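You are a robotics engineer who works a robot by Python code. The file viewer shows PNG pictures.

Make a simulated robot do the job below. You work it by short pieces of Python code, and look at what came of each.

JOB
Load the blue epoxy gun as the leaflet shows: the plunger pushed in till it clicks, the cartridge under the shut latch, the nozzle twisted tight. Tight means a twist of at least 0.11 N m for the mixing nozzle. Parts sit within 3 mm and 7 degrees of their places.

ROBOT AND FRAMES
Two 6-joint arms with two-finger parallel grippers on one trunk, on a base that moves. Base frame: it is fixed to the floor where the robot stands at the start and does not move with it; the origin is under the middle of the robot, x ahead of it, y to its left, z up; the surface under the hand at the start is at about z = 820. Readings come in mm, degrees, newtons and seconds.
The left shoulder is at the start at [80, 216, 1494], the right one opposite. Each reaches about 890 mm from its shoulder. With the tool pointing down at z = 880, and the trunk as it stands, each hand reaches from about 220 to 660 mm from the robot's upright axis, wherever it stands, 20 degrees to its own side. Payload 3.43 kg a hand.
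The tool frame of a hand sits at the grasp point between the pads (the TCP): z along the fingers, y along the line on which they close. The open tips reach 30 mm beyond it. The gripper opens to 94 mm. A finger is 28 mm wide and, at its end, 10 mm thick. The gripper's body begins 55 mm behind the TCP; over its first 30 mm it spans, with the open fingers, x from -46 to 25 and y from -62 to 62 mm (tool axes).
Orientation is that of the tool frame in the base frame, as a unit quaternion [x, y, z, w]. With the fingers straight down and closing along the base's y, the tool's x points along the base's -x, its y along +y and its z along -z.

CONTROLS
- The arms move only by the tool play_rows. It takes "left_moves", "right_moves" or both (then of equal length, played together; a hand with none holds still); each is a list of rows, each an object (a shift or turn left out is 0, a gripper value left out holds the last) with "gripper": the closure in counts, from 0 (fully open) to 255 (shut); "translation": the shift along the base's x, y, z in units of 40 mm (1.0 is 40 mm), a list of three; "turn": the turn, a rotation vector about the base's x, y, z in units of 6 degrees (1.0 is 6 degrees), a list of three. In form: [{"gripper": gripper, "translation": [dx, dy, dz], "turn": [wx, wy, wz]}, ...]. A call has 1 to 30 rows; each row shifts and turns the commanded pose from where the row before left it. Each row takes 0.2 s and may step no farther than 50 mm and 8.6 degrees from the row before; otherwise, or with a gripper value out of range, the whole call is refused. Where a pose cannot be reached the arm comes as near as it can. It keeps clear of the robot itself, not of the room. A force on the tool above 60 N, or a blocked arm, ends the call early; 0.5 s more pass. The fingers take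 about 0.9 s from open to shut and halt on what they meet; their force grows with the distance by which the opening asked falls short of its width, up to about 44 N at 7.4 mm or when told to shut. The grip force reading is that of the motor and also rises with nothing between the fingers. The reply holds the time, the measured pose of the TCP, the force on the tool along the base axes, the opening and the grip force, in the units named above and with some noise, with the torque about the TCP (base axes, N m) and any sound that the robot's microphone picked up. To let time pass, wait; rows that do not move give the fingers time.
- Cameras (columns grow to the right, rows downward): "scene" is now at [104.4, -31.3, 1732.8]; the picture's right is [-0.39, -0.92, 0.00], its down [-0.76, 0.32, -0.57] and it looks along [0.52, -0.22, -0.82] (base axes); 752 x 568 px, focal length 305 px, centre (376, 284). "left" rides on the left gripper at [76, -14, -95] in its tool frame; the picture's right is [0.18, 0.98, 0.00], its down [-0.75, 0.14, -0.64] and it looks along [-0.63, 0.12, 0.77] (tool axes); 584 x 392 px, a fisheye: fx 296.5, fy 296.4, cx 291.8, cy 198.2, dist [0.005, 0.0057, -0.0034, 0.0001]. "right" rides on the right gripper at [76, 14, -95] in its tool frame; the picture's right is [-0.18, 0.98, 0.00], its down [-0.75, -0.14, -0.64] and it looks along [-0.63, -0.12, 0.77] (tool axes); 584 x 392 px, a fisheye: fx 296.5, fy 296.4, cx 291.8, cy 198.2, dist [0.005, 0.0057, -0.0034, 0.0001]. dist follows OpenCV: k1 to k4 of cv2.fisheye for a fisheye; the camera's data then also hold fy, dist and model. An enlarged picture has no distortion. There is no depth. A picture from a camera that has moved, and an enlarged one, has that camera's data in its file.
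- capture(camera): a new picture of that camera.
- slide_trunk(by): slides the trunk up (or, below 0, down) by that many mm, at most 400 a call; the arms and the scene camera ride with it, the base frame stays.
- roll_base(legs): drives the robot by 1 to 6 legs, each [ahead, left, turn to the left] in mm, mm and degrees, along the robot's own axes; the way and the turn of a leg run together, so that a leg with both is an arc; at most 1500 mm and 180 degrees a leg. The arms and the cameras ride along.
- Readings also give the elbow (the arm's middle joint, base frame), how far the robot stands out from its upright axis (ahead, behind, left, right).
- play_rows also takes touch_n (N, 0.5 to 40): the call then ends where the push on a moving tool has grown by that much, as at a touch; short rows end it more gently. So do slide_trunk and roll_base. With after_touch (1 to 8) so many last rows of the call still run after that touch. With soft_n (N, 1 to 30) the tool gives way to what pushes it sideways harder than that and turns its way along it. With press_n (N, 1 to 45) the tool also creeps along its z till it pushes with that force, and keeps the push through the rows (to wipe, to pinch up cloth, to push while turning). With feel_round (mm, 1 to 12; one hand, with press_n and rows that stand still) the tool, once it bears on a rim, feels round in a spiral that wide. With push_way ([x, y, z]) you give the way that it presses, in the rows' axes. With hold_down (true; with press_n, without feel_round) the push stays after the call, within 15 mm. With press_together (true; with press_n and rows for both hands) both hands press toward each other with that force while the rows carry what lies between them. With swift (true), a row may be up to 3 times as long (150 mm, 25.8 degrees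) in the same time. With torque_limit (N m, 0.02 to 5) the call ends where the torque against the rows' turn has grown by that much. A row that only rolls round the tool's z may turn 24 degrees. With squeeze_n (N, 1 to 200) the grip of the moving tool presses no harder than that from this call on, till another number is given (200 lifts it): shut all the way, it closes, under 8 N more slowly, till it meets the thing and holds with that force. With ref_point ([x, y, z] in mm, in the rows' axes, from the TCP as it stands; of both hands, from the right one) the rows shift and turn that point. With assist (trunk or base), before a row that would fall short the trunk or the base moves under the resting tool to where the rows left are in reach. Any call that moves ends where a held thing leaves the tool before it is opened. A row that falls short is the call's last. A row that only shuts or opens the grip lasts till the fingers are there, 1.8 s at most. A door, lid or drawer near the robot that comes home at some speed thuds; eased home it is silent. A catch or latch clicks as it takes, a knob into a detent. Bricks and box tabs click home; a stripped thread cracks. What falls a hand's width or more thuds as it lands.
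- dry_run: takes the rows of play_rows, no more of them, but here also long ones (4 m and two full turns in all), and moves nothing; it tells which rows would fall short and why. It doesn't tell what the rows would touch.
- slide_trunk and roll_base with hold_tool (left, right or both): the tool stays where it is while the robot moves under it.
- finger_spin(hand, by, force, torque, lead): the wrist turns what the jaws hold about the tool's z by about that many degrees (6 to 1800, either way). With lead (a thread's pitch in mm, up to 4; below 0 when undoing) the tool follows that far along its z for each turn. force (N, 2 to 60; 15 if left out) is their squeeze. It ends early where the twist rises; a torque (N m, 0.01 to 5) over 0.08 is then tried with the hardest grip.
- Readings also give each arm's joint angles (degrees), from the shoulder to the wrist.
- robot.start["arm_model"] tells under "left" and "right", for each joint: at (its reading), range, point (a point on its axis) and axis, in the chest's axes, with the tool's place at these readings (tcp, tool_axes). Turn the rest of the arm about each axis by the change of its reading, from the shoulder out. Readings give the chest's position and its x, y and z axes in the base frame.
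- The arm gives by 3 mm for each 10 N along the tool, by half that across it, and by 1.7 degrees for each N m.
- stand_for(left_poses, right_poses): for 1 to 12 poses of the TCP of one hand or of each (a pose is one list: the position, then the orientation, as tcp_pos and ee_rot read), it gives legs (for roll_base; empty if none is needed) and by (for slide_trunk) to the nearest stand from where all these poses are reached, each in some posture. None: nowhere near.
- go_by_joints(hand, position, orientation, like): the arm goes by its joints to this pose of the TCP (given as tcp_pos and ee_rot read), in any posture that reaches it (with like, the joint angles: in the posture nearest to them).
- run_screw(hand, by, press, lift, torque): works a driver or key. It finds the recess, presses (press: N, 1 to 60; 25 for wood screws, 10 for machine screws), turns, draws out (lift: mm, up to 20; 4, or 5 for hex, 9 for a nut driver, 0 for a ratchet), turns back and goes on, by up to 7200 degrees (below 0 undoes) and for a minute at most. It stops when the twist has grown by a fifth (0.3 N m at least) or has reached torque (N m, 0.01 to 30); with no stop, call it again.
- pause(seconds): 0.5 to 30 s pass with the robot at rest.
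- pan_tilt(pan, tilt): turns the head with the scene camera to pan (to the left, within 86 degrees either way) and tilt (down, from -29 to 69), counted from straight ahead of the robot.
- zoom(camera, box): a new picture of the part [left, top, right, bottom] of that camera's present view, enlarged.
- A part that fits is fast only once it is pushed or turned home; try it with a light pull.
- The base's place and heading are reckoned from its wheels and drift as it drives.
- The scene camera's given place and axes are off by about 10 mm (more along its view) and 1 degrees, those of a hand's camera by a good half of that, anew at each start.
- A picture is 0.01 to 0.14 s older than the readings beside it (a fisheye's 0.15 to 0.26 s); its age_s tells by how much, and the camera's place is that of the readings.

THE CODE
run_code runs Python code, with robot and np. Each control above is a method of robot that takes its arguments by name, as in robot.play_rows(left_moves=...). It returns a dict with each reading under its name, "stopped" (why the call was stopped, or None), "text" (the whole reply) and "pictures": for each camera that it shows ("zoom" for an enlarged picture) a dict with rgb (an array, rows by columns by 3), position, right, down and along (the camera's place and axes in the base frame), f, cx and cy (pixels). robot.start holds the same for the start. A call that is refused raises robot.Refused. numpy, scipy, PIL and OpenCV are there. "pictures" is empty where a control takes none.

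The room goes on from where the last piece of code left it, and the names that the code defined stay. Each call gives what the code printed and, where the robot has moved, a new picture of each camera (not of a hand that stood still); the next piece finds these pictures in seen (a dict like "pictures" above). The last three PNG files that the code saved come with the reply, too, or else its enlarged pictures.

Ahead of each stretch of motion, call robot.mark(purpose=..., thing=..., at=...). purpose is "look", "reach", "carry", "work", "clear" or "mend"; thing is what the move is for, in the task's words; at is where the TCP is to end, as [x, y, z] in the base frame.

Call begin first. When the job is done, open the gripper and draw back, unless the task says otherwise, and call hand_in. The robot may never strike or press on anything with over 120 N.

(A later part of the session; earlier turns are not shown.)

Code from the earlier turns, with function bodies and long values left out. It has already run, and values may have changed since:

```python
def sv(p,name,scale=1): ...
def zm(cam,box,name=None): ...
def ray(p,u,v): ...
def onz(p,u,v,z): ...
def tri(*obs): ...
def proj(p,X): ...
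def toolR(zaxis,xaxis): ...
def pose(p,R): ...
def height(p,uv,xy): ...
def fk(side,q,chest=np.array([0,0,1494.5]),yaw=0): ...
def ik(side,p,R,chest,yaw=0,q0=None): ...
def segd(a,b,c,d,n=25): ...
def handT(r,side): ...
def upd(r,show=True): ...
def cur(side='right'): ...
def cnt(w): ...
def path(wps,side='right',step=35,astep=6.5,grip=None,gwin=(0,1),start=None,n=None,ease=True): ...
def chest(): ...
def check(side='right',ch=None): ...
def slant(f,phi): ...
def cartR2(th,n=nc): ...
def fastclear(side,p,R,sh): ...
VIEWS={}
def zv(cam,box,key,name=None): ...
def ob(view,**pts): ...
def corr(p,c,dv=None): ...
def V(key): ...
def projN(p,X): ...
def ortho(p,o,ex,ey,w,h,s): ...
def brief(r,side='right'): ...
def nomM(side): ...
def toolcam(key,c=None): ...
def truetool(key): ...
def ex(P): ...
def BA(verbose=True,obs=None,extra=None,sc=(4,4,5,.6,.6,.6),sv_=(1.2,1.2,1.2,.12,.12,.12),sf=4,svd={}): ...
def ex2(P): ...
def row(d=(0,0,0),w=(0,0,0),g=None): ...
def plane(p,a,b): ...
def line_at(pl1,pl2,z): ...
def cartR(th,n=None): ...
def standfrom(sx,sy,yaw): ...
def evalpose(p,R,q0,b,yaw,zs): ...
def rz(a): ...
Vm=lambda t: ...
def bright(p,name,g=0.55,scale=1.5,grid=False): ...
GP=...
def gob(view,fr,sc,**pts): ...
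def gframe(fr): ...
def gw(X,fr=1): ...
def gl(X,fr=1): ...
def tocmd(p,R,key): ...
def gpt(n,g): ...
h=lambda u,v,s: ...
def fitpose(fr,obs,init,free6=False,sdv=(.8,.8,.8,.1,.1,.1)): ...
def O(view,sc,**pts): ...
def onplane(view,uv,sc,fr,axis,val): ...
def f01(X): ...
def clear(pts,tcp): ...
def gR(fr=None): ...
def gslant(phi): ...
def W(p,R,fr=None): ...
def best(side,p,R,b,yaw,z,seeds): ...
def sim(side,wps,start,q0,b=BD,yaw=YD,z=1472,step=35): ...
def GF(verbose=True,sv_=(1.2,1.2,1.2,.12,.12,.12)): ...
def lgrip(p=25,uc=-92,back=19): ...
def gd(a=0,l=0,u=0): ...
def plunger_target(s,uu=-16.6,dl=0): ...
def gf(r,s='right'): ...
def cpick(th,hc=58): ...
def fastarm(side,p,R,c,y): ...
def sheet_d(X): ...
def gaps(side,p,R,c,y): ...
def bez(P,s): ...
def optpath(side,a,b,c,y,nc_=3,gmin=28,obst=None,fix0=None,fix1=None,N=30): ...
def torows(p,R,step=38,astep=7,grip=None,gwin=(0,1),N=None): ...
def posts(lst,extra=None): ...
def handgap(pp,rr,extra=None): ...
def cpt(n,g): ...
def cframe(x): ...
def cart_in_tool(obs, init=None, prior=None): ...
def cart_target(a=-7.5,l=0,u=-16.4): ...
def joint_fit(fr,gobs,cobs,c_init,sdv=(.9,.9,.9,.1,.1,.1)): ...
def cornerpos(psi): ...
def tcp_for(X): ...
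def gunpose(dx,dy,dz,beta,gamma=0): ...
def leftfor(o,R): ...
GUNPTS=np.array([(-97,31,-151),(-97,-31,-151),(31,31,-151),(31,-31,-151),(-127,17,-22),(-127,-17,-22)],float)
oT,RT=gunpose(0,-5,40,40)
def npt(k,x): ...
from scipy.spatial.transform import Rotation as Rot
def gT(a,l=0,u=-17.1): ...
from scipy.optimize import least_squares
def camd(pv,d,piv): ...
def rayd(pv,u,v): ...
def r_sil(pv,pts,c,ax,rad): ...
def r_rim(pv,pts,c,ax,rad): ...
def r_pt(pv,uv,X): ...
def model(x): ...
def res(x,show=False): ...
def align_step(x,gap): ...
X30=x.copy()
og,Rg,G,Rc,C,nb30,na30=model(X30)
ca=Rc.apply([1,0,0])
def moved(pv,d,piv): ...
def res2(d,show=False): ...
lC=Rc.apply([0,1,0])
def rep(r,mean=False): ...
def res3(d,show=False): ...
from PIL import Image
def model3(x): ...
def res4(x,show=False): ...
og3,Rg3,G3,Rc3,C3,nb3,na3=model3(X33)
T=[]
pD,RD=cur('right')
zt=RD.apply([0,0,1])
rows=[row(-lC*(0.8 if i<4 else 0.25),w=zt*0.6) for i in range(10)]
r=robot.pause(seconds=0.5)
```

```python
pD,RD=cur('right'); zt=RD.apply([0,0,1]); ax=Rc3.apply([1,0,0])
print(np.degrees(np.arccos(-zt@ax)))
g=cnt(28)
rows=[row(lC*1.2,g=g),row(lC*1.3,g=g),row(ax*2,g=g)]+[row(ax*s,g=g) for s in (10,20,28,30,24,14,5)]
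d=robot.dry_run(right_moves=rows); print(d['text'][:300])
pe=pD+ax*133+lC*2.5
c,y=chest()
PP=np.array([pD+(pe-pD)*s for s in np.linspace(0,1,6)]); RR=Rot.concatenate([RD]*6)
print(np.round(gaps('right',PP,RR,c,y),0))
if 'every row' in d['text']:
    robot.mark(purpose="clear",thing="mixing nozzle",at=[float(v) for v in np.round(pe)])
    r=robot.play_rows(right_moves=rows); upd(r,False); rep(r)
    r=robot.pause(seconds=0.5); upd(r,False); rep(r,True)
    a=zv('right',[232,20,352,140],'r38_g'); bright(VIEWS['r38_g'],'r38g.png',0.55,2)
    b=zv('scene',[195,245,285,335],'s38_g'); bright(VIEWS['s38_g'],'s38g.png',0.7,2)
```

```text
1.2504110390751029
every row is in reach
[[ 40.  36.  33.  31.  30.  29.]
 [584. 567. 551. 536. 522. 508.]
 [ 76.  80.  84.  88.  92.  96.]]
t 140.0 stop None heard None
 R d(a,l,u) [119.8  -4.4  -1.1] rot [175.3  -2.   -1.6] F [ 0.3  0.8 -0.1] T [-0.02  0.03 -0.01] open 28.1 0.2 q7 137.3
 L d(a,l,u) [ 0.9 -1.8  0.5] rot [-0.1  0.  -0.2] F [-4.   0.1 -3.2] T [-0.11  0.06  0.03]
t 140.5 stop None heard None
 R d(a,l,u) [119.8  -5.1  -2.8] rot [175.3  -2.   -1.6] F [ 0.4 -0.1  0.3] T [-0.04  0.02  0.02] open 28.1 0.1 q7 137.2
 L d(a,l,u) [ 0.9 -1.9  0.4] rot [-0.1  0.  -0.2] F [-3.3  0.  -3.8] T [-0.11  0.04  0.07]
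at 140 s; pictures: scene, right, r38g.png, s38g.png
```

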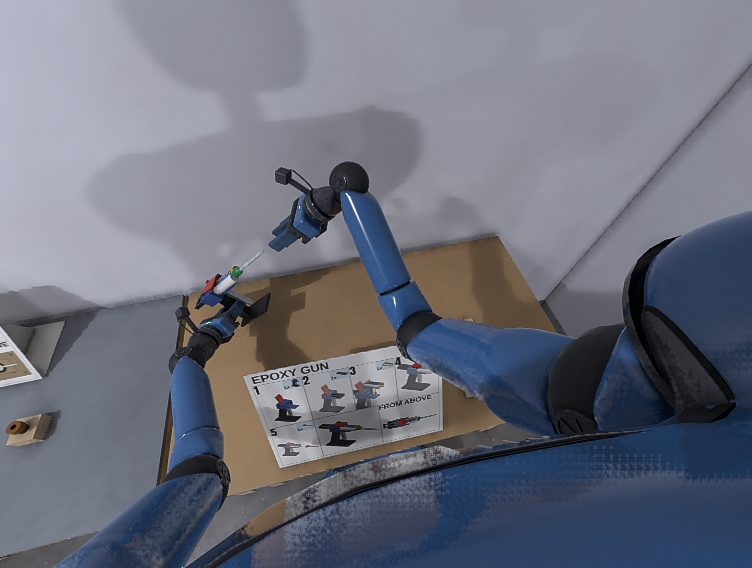

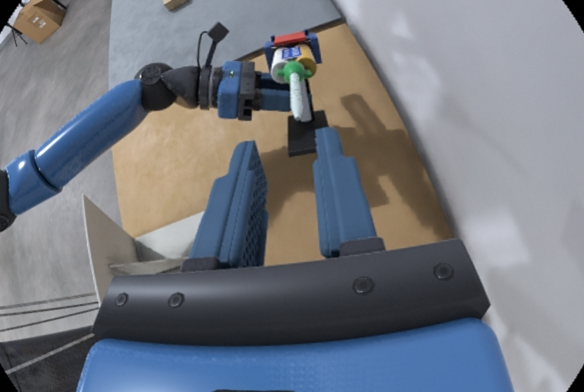

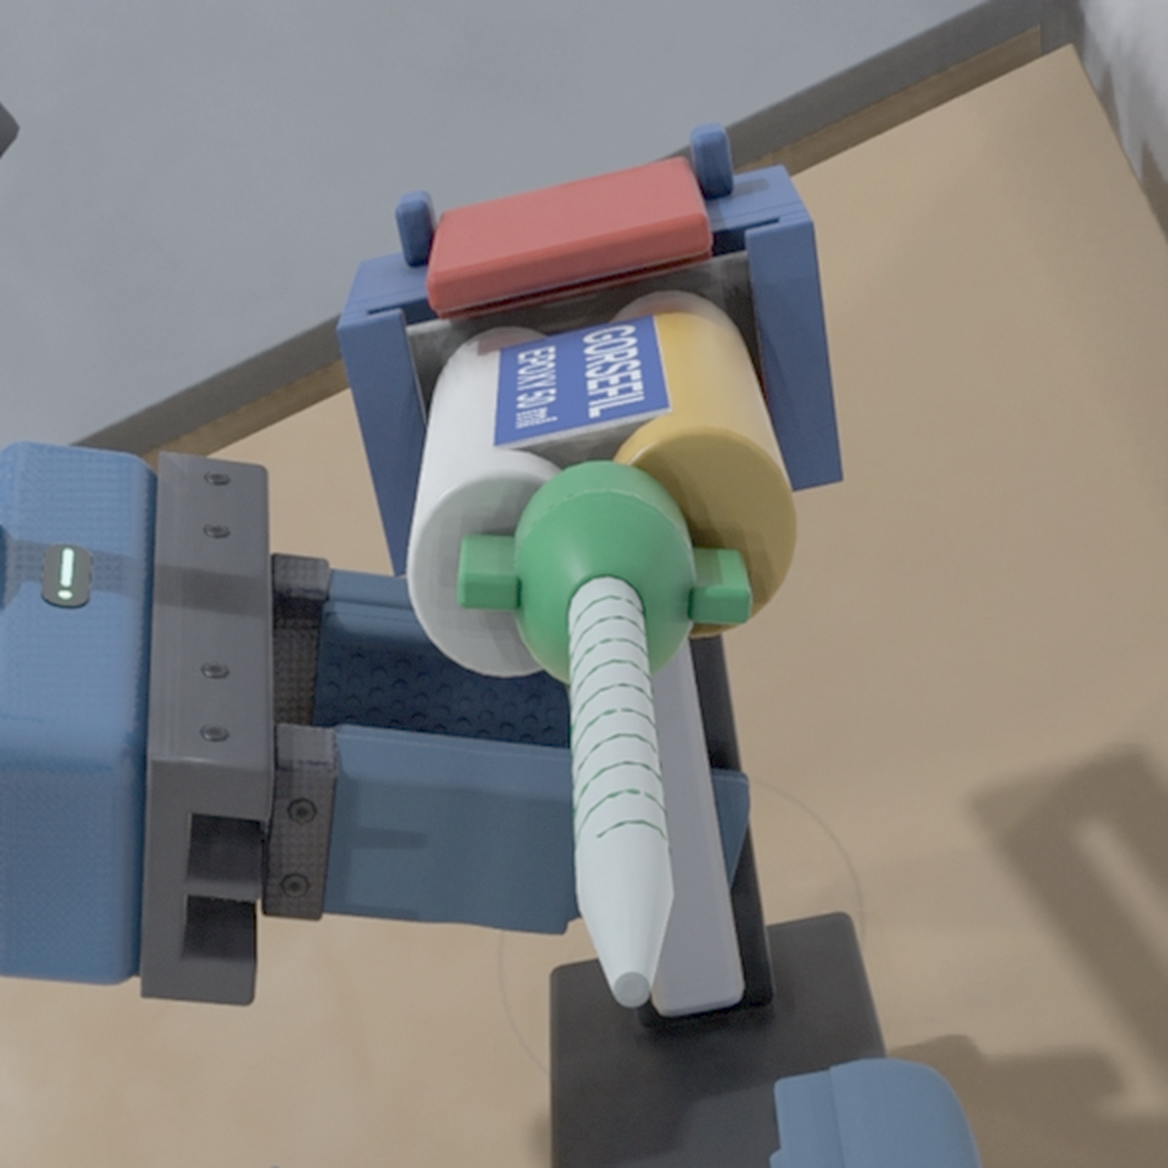

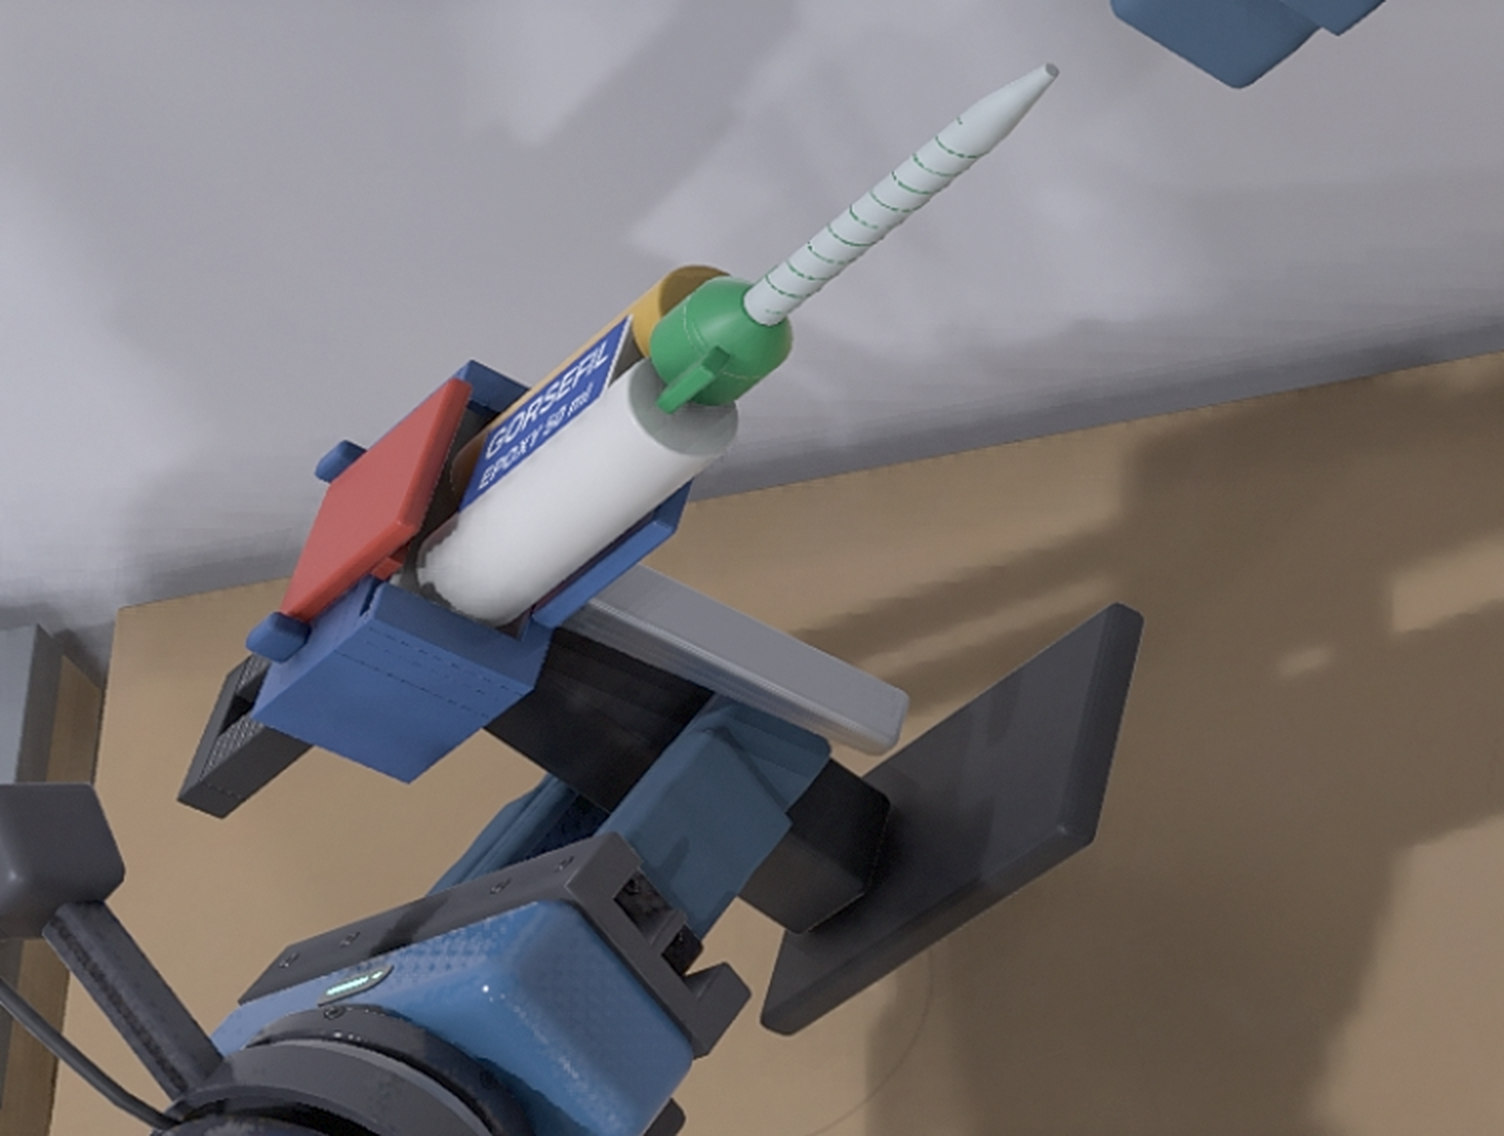

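```python
Vr8=V('r38_g'); Vs8=camd(V('s38_g'),X30[23:29],None)
def res5(x,show=False):
    Rg=Rot.from_rotvec(np.radians(x[3:6]))*RT; og=oT+x[:3]; G=lambda X:og+Rg.apply(X)
    sg=camd(Vs8,x[6:12],None)
    a=sum([r_pt(Vr8,uv,G(gpt(n,GP))) for n,uv in dict(t0n=(339,328),t0f=(812,221),t4n=(360,264),t4f=(783,166),b0n=(394,575),b0f=(843,481)).items()],[])
    b=sum([r_pt(sg,uv,G(gpt(n,GP))) for n,uv in dict(t0n=(372,620),b0n=(532,689),b4n=(408,783),t4n=(252,717),t0f=(470,360)).items()],[])
    if show: print(np.round(a,2),np.round(b,2))
    return np.r_[np.array(a)/0.25,np.array(b)/0.35,x[6:9]/2,x[9:12]/0.2]
s5=least_squares(res5,np.zeros(12)); X38=s5.x; res5(X38,True); print(np.round(X38,2))
Rg8=Rot.from_rotvec(np.radians(X38[3:6]))*RT; og8=oT+X38[:3]
print('turn since the hover (a,l,u)',np.round(Rg.inv().apply(np.degrees((Rg8*Rg.inv()).as_rotvec())),2),' vs plan',np.round(RT.inv().apply(np.degrees((Rg8*RT.inv()).as_rotvec())),2))
q8,Q8=cur('left')
rel_p=Rg8.inv().apply(q8-og8); rel_R=Rg8.inv()*Q8
def leftfor2(o,R): return o+R.apply(rel_p),R*rel_R
o7,R7=gunpose(0,0,0,0); print(o7,R7.as_euler('zyx',degrees=True))
print('old',leftfor(o7,R7)[0],'new',leftfor2(o7,R7)[0])
c,y=chest()
for dx,dy in ((0,0),(-3,-8)):
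    o_=o7+[dx,dy,0]; p_,R_=leftfor2(o_,R7)
    PP=np.array([p_-R_.apply([0,0,1])*s for s in np.linspace(0,120,7)]); RR=Rot.concatenate([R_]*7)
    print(dx,dy,np.round(p_,1),np.round(R_.apply([0,0,1]),2)); print(np.round(gaps('left',PP,RR,c,y),0))
print(GUNPTS)
```

```text
[-0.22  0.08  0.01  0.03  0.13 -0.05  0.06  0.1   0.13  0.02 -0.11 -0.15] [ 0.11 -0.31  0.08 -0.03 -0.04  0.2  -0.31  0.27  0.13 -0.15]
[ 0.28 -0.43  3.6   1.03  3.87 -2.21  0.05 -0.09  1.41  0.11 -0.06  0.03]
turn since the hover (a,l,u) [-3.92  0.64  0.5 ]  vs plan [-4.49  0.14  0.88]
[826.54  36.37 970.34] [-102.93    0.     -0.  ]
old [817.5  93.  887.1] new [823.17  91.93 882.91]
0 0 [823.2  91.9 882.9] [ 0.94 -0.1  -0.34]
[[ 28.  30.  33.  36.  40.  44.  49.]
 [660. 644. 628. 612. 596. 581. 566.]
 [ 17.  16.  16.  17.  18.  19.  21.]]
-3 -8 [820.2  83.9 882.9] [ 0.94 -0.1  -0.34]
[[ 23.  25.  27.  30.  34.  39.  44.]
 [658. 642. 625. 609. 594. 578. 563.]
 [ 16.  15.  15.  15.  17.  18.  19.]]
[[ -97.   31. -151.]
 [ -97.  -31. -151.]
 [  31.   31. -151.]
 [  31.  -31. -151.]
 [-127.   17.  -22.]
 [-127.  -17.  -22.]]
at 140 s; pictures: none, as the robot has not moved
```

```python
wps=[leftfor2(*gunpose(0,-3,34,24)),leftfor2(*gunpose(0,-1,20,7)),leftfor2(*gunpose(0,0,7,0))]
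rowsL=path(wps,side='left',step=12,astep=5.5)
p_,R_=cur('left'); PP=[];RR=[]
for q in rowsL:
    p_=p_+np.array(q.get('translation',[0,0,0]))*40; R_=Rot.from_rotvec(np.radians(np.array(q.get('turn',[0,0,0]))*6))*R_
    Rg_=R_*rel_R.inv(); o_=p_-Rg_.apply(rel_p); zz=(o_+Rg_.apply(GUNPTS))[:,2].min()
    tip=o_+Rg_.apply([206,0,-17]); 
    print(np.round(p_,1),round(zz,1),np.round(tip),round(np.linalg.norm(tip-(cur('right')[0]+cur('right')[1].apply([0,0,30])))),q.get('gripper'))
    PP.append(p_);RR.append(R_)
print(np.round(gaps('left',np.array(PP),Rot.concatenate(RR),c,y),0))
d=robot.dry_run(left_moves=rowsL); print(d['text'][:300])
```

```text
[818.   92.1 926.8] 847.1 [ 805.  -70. 1141.] 49 None
[820.2  91.6 924.6] 845.4 [ 802.  -83. 1129.] 53 None
[822.4  91.1 921.4] 843.4 [ 798.  -98. 1111.] 67 None
[823.6  90.9 918. ] 841.7 [ 794. -112. 1092.] 87 None
[823.6  90.9 914.5] 839.8 [ 790. -126. 1070.] 111 None
[823.5  91.1 911. ] 838.2 [ 787. -138. 1047.] 136 None
[823.4  91.3 906.8] 836.4 [ 784. -149. 1023.] 163 None
[823.3  91.6 900.8] 833.4 [ 782. -157.  996.] 192 None
[823.2  91.8 893.7] 828.8 [ 781. -162.  972.] 216 None
[823.2  91.9 889.9] 826.3 [ 780. -164.  960.] 227 None
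[[ 63.  59.  53.  48.  44.  40.  36.  33.  30.  28.]
 [633. 634. 636. 639. 640. 641. 643. 647. 652. 655.]
 [ 36.  34.  30.  27.  24.  22.  19.  17.  16.  16.]]
every row is in reach
at 140 s; pictures: scene
```

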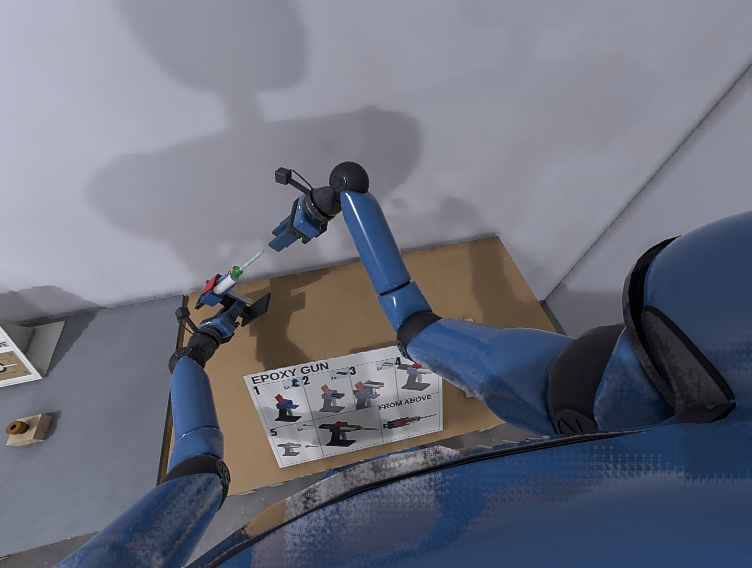

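```python
pt_,Rt_=leftfor2(o7,R7)
robot.mark(purpose="carry",thing="blue epoxy gun",at=[float(v) for v in np.round(pt_)])
r=robot.play_rows(left_moves=rowsL); upd(r,False); brief(r,'left')
if r['stopped'] is None and abs(r['left_ft_force'][2]+5)<2.5:
    r=robot.play_rows(left_moves=[row((0,0,-1.8)) for i in range(7)],touch_n=4.5); upd(r,False); brief(r,'left')
r=robot.pause(seconds=0.5); upd(r,False)
print(r['left_mean force'],r['left_wrist_torque'],r['left_tcp_pos'],r.get('heard'),np.round(np.degrees((cur('left')[1]*Rt_.inv()).as_rotvec()),2))
b=zv('scene',[190,255,300,345],'s39_g'); bright(VIEWS['s39_g'],'s39g.png',0.7,2)
```

```text
{'stopped': None, 't': 142.8, 'tcp_pos': [820.9, 94.7, 890.3], 'ee_rot': [0.803, -0.161, 0.572, -0.052], 'ft_force': [-0.4, 1.1, -4.6], 'wrist_torque': [0.16, 0.08, 0.02], 'opening': 34.1, 'grasp_force': 44.7, 'joint angles': [3.6, 15.8, 0.0, 48.0, 110.4, -15.6, 46.9], 'chest position': [174.6, -174.4, 1473.9]}
key left joints allow a turn about the tool's z of [220.0, -120.0]
{'stopped': "stopped in row 5 (left hand): the force on the tool changed by as much as was asked; the commanded pose now lies on the row's line, as far along as the tool got", 't': 144.3, 'tcp_pos': [823.2, 93.4, 886.7], 'ee_rot': [0.802, -0.161, 0.573, -0.052], 'ft_force': [0.5, 0.0, -3.2], 'wrist_torque': [0.24, -0.07, -0.03], 'opening': 34.1, 'grasp_force': 44.6, 'joint angles': [3.5, 17.0, 0.0, 45.4, 116.2, -16.2, 41.0], 'chest position': [174.5, -174.6, 1473.8]}
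>> stopped in row 5 (left hand): the force on the tool changed by as much as was asked; the commanded pose now lies on the row's line, as far along as the tool got
key left joints allow a turn about the tool's z of [210.0, -130.0]
key stopped in row 5 (left hand) the force on the tool changed by as much as was asked; the commanded pose now lies on the row's line, as far along as the tool got
[0.22, 0.06, -3.43] [0.2, -0.06, 0.04] [823.3, 92.0, 886.2] None [ 0.21 -0.03 -0.13]
at 145 s; pictures: scene, left, s39g.png
```

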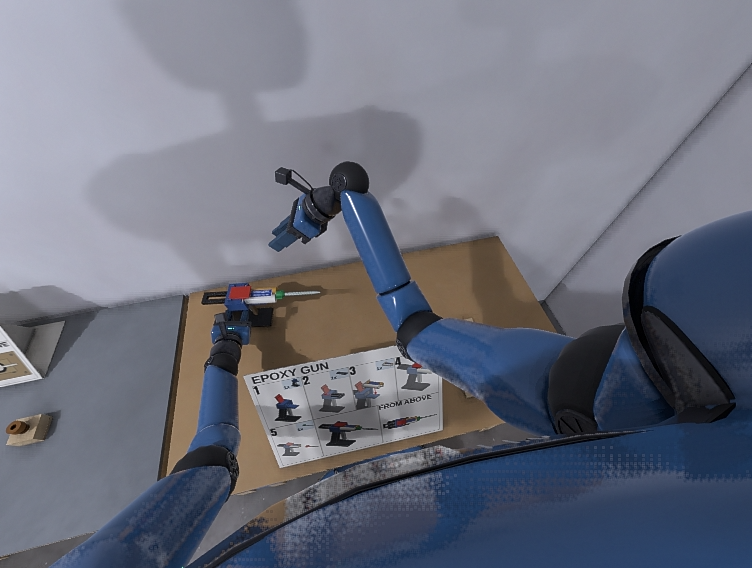

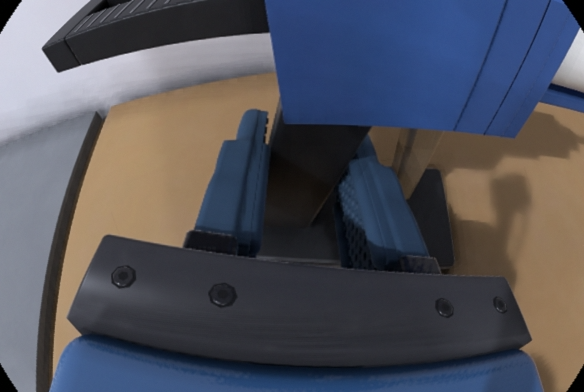

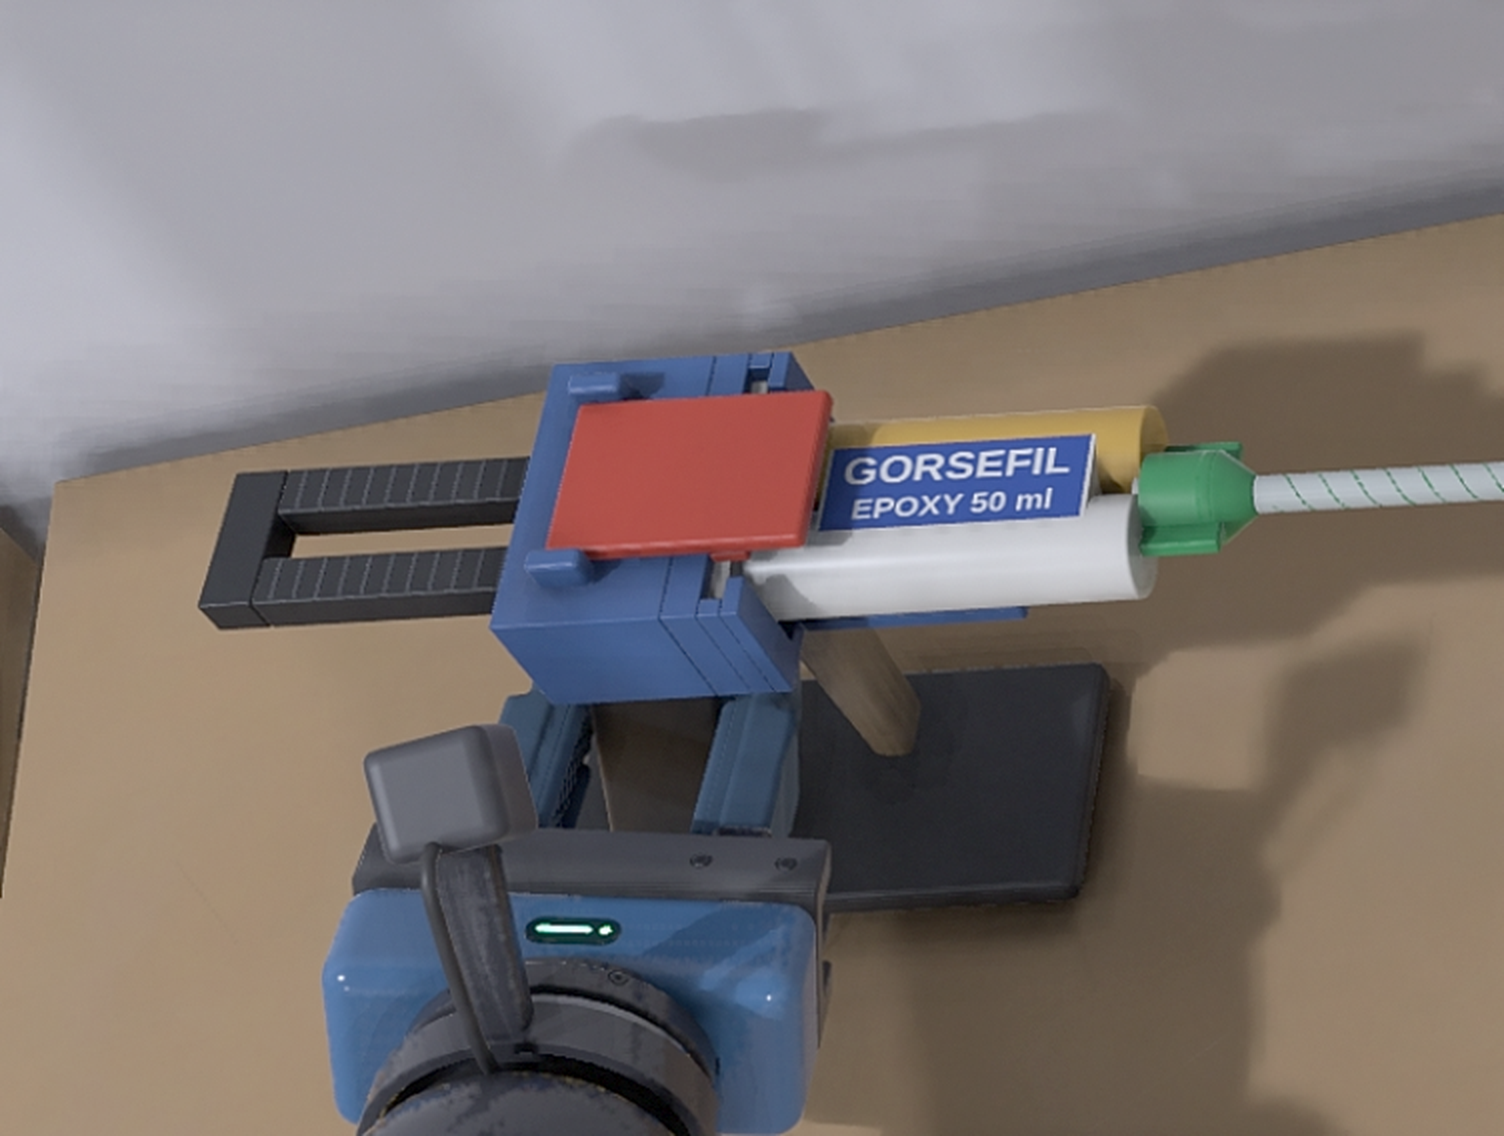

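```python
robot.mark(purpose="carry",thing="blue epoxy gun",at=[float(v) for v in np.round(pt_)])
r=robot.play_rows(left_moves=[row((0,0,-0.9)) for i in range(3)]); upd(r,False); brief(r,'left')
r=robot.pause(seconds=0.5); upd(r,False)
print(r['left_mean force'],r['left_wrist_torque'],r['left_tcp_pos'],r.get('heard'))
b=zv('scene',[190,255,300,345],'s40_g'); bright(VIEWS['s40_g'],'s40g.png',0.7,2)
pv=V('s40_g')
for n in ['t0n','t4n','b4n','b0n','t0f','t4f']:
    print(n,np.round(np.array(proj(pv,o7+R7.apply(gpt(n,GP))))*2))
for X in GUNPTS[:4]: print(X,np.round(np.array(proj(pv,o7+R7.apply(X+[0,0,7.8])))*2))
```

```text
{'stopped': None, 't': 145.8, 'tcp_pos': [823.6, 92.0, 886.1], 'ee_rot': [0.801, -0.16, 0.574, -0.053], 'ft_force': [0.1, 1.4, 2.0], 'wrist_torque': [0.25, -0.03, 0.1], 'opening': 34.1, 'grasp_force': 44.1, 'joint angles': [3.4, 17.2, 0.0, 44.7, 117.7, -16.3, 39.5], 'chest position': [172.7, -173.5, 1473.0]}
key left joints allow a turn about the tool's z of [210.0, -130.0]
[-0.44, 1.86, 2.31] [0.15, -0.05, -0.1] [823.6, 91.9, 886.1] None
t0n [733. 621.]
t4n [486. 636.]
b4n [550. 712.]
b0n [788. 697.]
t0f [786. 359.]
t4f [550. 373.]
[ -97.   31. -151.] [601. 702.]
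[ -97.  -31. -151.] [552. 921.]
[  31.   31. -151.] [1102.  672.]
[  31.  -31. -151.] [1071.  889.]
at 146 s; pictures: scene, s40g.png
```

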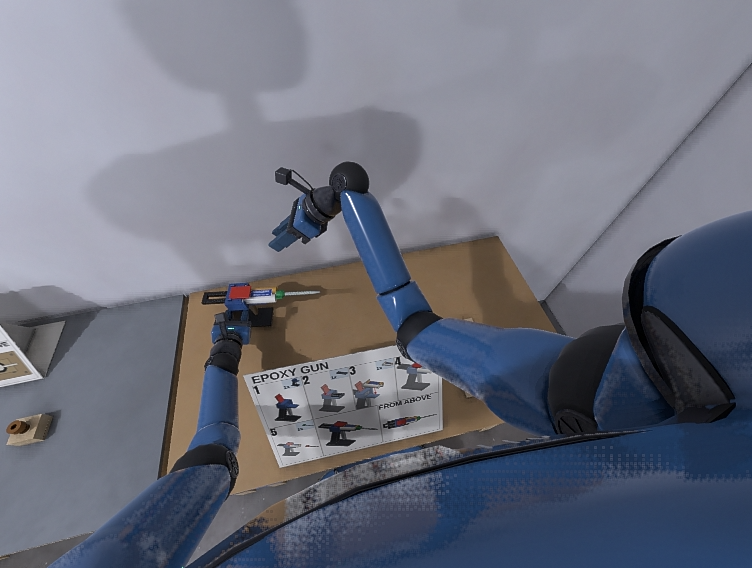

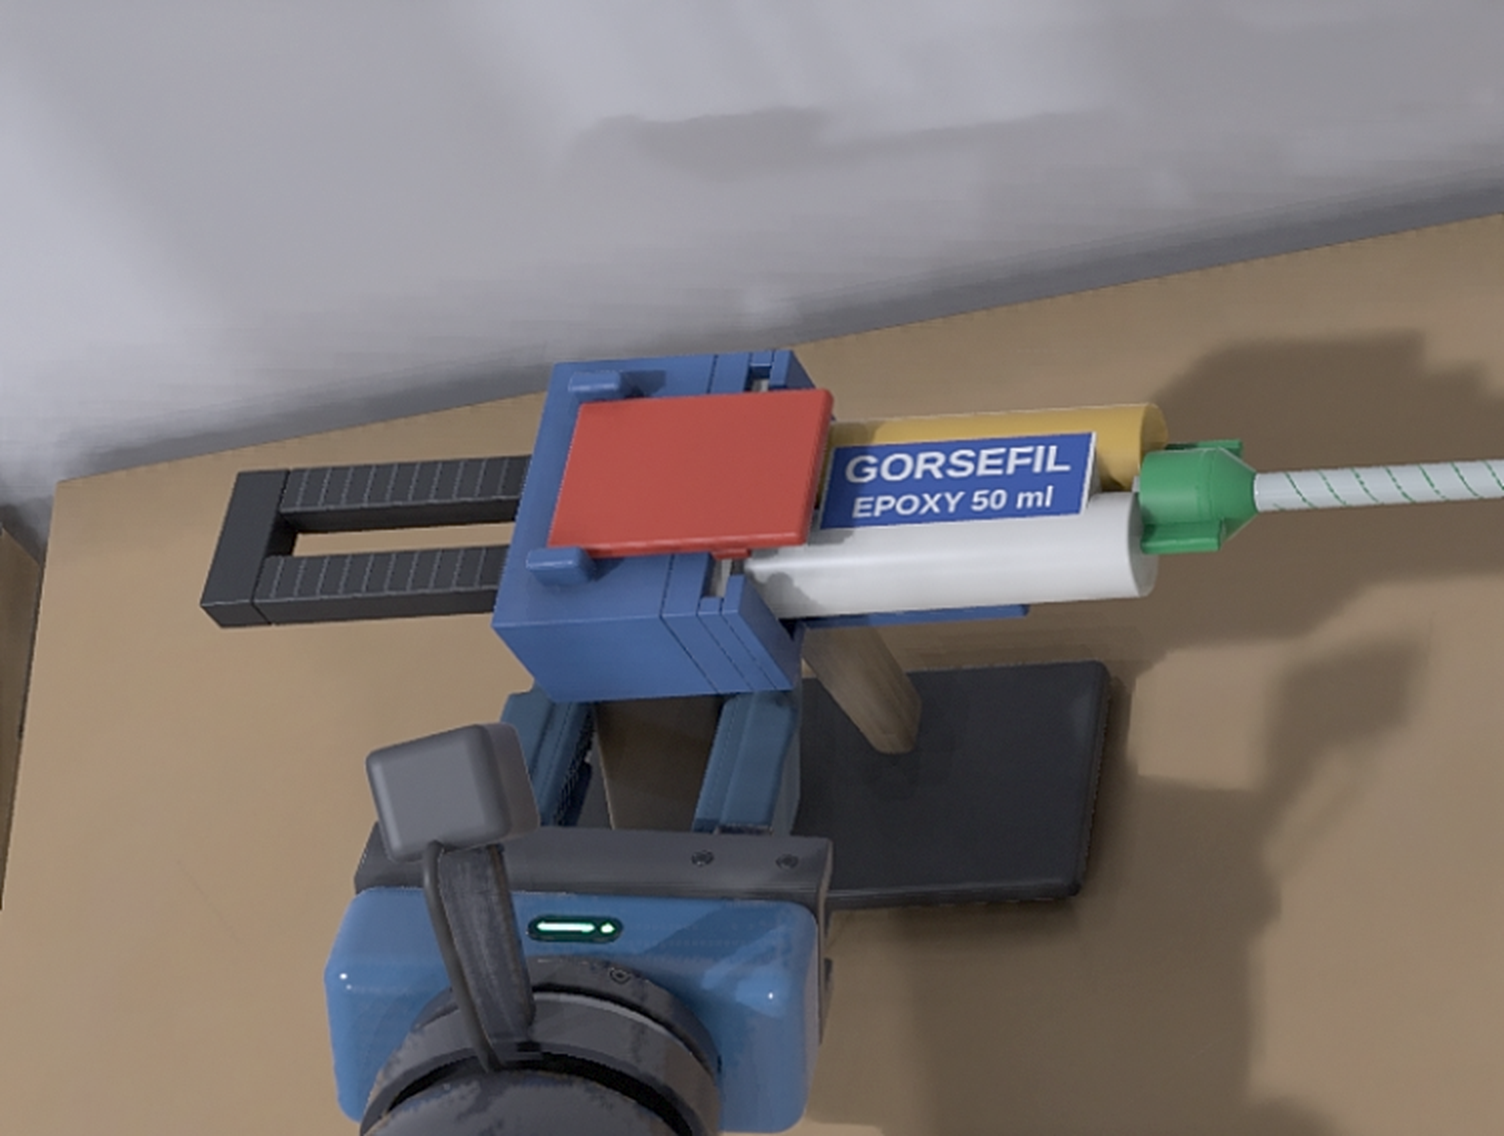

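```python
q,Q=cur('left'); zl=Q.apply([0,0,1]); g1=cnt(40.5); g2=cnt(70)
rows=[row((0,0,0.5),g=g1),row((0,0,0.5),g=g1),row(g=g1)]+[row(-zl*s,g=gg) for s,gg in ((4,g1),(10,g1),(17,g1),(22,g1),(24,g1),(20,g2),(13,g2),(5,g2))]
d=robot.dry_run(left_moves=rows); print(d['text'][:200])
if 'every row' in d['text']:
    robot.mark(purpose="clear",thing="blue epoxy gun",at=[float(v) for v in np.round(q-zl*115)])
    r=robot.play_rows(left_moves=rows); upd(r,False); brief(r,'left'); print(r.get('heard'))
    r=robot.pause(seconds=1.0); upd(r,False); print(r['left_mean force'],r['right_mean force'],r.get('heard'))
    b=zv('scene',[195,255,330,350],'s41_g'); bright(VIEWS['s41_g'],'s41g.png',0.7,2)
```

```text
every row is in reach
{'stopped': None, 't': 150.2, 'tcp_pos': [711.5, 104.8, 924.6], 'ee_rot': [0.804, -0.161, 0.57, -0.052], 'ft_force': [0.4, -0.1, 0.3], 'wrist_torque': [0.01, 0.02, 0.02], 'opening': 70.5, 'grasp_force': 0.2, 'joint angles': [9.1, -5.7, 0.0, 81.7, 70.3, -21.0, 86.9], 'chest position': [173.2, -173.5, 1472.9]}
key left joints allow a turn about the tool's z of [260.0, -80.0]
None
[0.2, -0.12, 0.32] [0.12, -0.01, 0.0] None
at 151 s; pictures: scene, left, s41g.png
```

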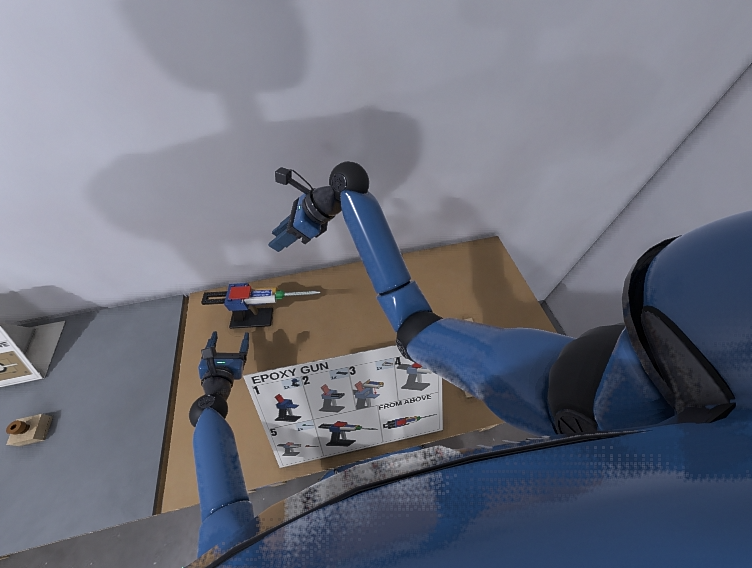

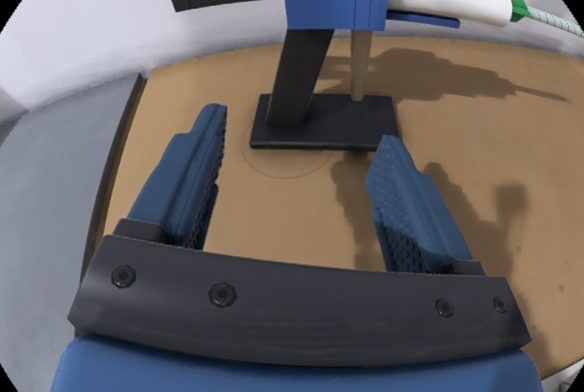

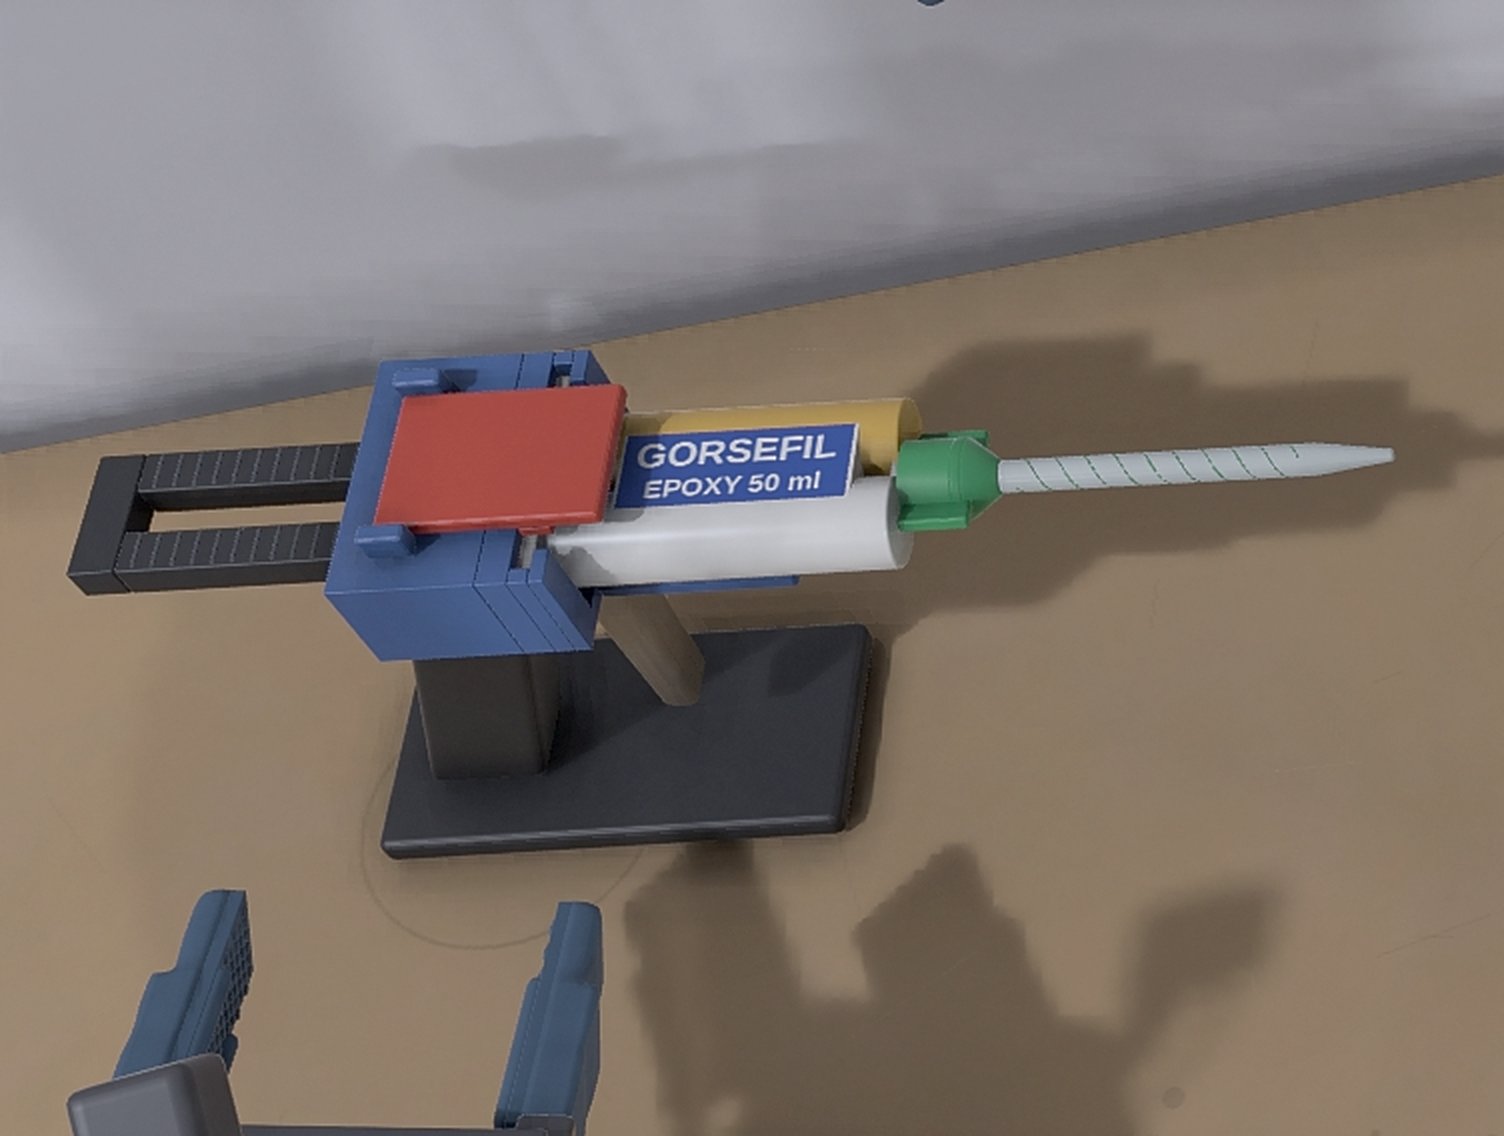

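```python
pv=V('s41_g')
obs=dict(t0n=(544,583),t4n=(327,594),b4n=(382,661),b0n=(593,649),t0f=(587,350),t4f=(379,362))
def res6(x):
    Rg=R7*Rot.from_euler('z',x[3],degrees=True); og=o7+x[:3]
    return np.r_[sum([r_pt(pv,uv,og+Rg.apply(gpt(n,GP))) for n,uv in obs.items()],[]),x[2]/2]
s6=least_squares(res6,np.zeros(4)); print(np.round(s6.x,1),np.round(s6.fun,2))
Rg9=R7*Rot.from_euler('z',s6.x[3],degrees=True); og9=o7+s6.x[:3]
def ongun(uv,u):
    p,d=rayd(pv,*h(*uv,2)); t=(og9[2]+u-p[2])/d[2]; return np.round(Rg9.inv().apply(p+t*d-og9),1)
print('tip',ongun((1393,455),-17.1),'tube root',ongun((1000,476),-17.1))
print('plunger rear corners',ongun((68,575),-12),ongun((101,458),-12))
q=robot.capture(camera='right'); Image.fromarray(q['pictures']['right']['rgb']).resize((1168,784)).save('r42.png')
a=zv('left',[330,0,584,110],'l42_g'); bright(VIEWS['l42_g'],'l42g.png',0.7,2)
b=zv('scene',[222,276,292,314],'s42_g'); bright(VIEWS['s42_g'],'s42g.png',0.7,2)
```

```text
[ 1.9 -0.9  0.1  0.3] [-0.13 -0.53 -0.3   0.21 -0.05  0.19 -0.12 -0.25  0.35  0.08  0.25  0.32  0.04]
tip [205.7  -2.4 -17.1] tube root [104.6  -1.1 -17.1]
plunger rear corners [-125.8  -16.3  -12. ] [-125.9   18.6  -12. ]
at 151 s; pictures: r42.png, l42g.png, s42g.png
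```

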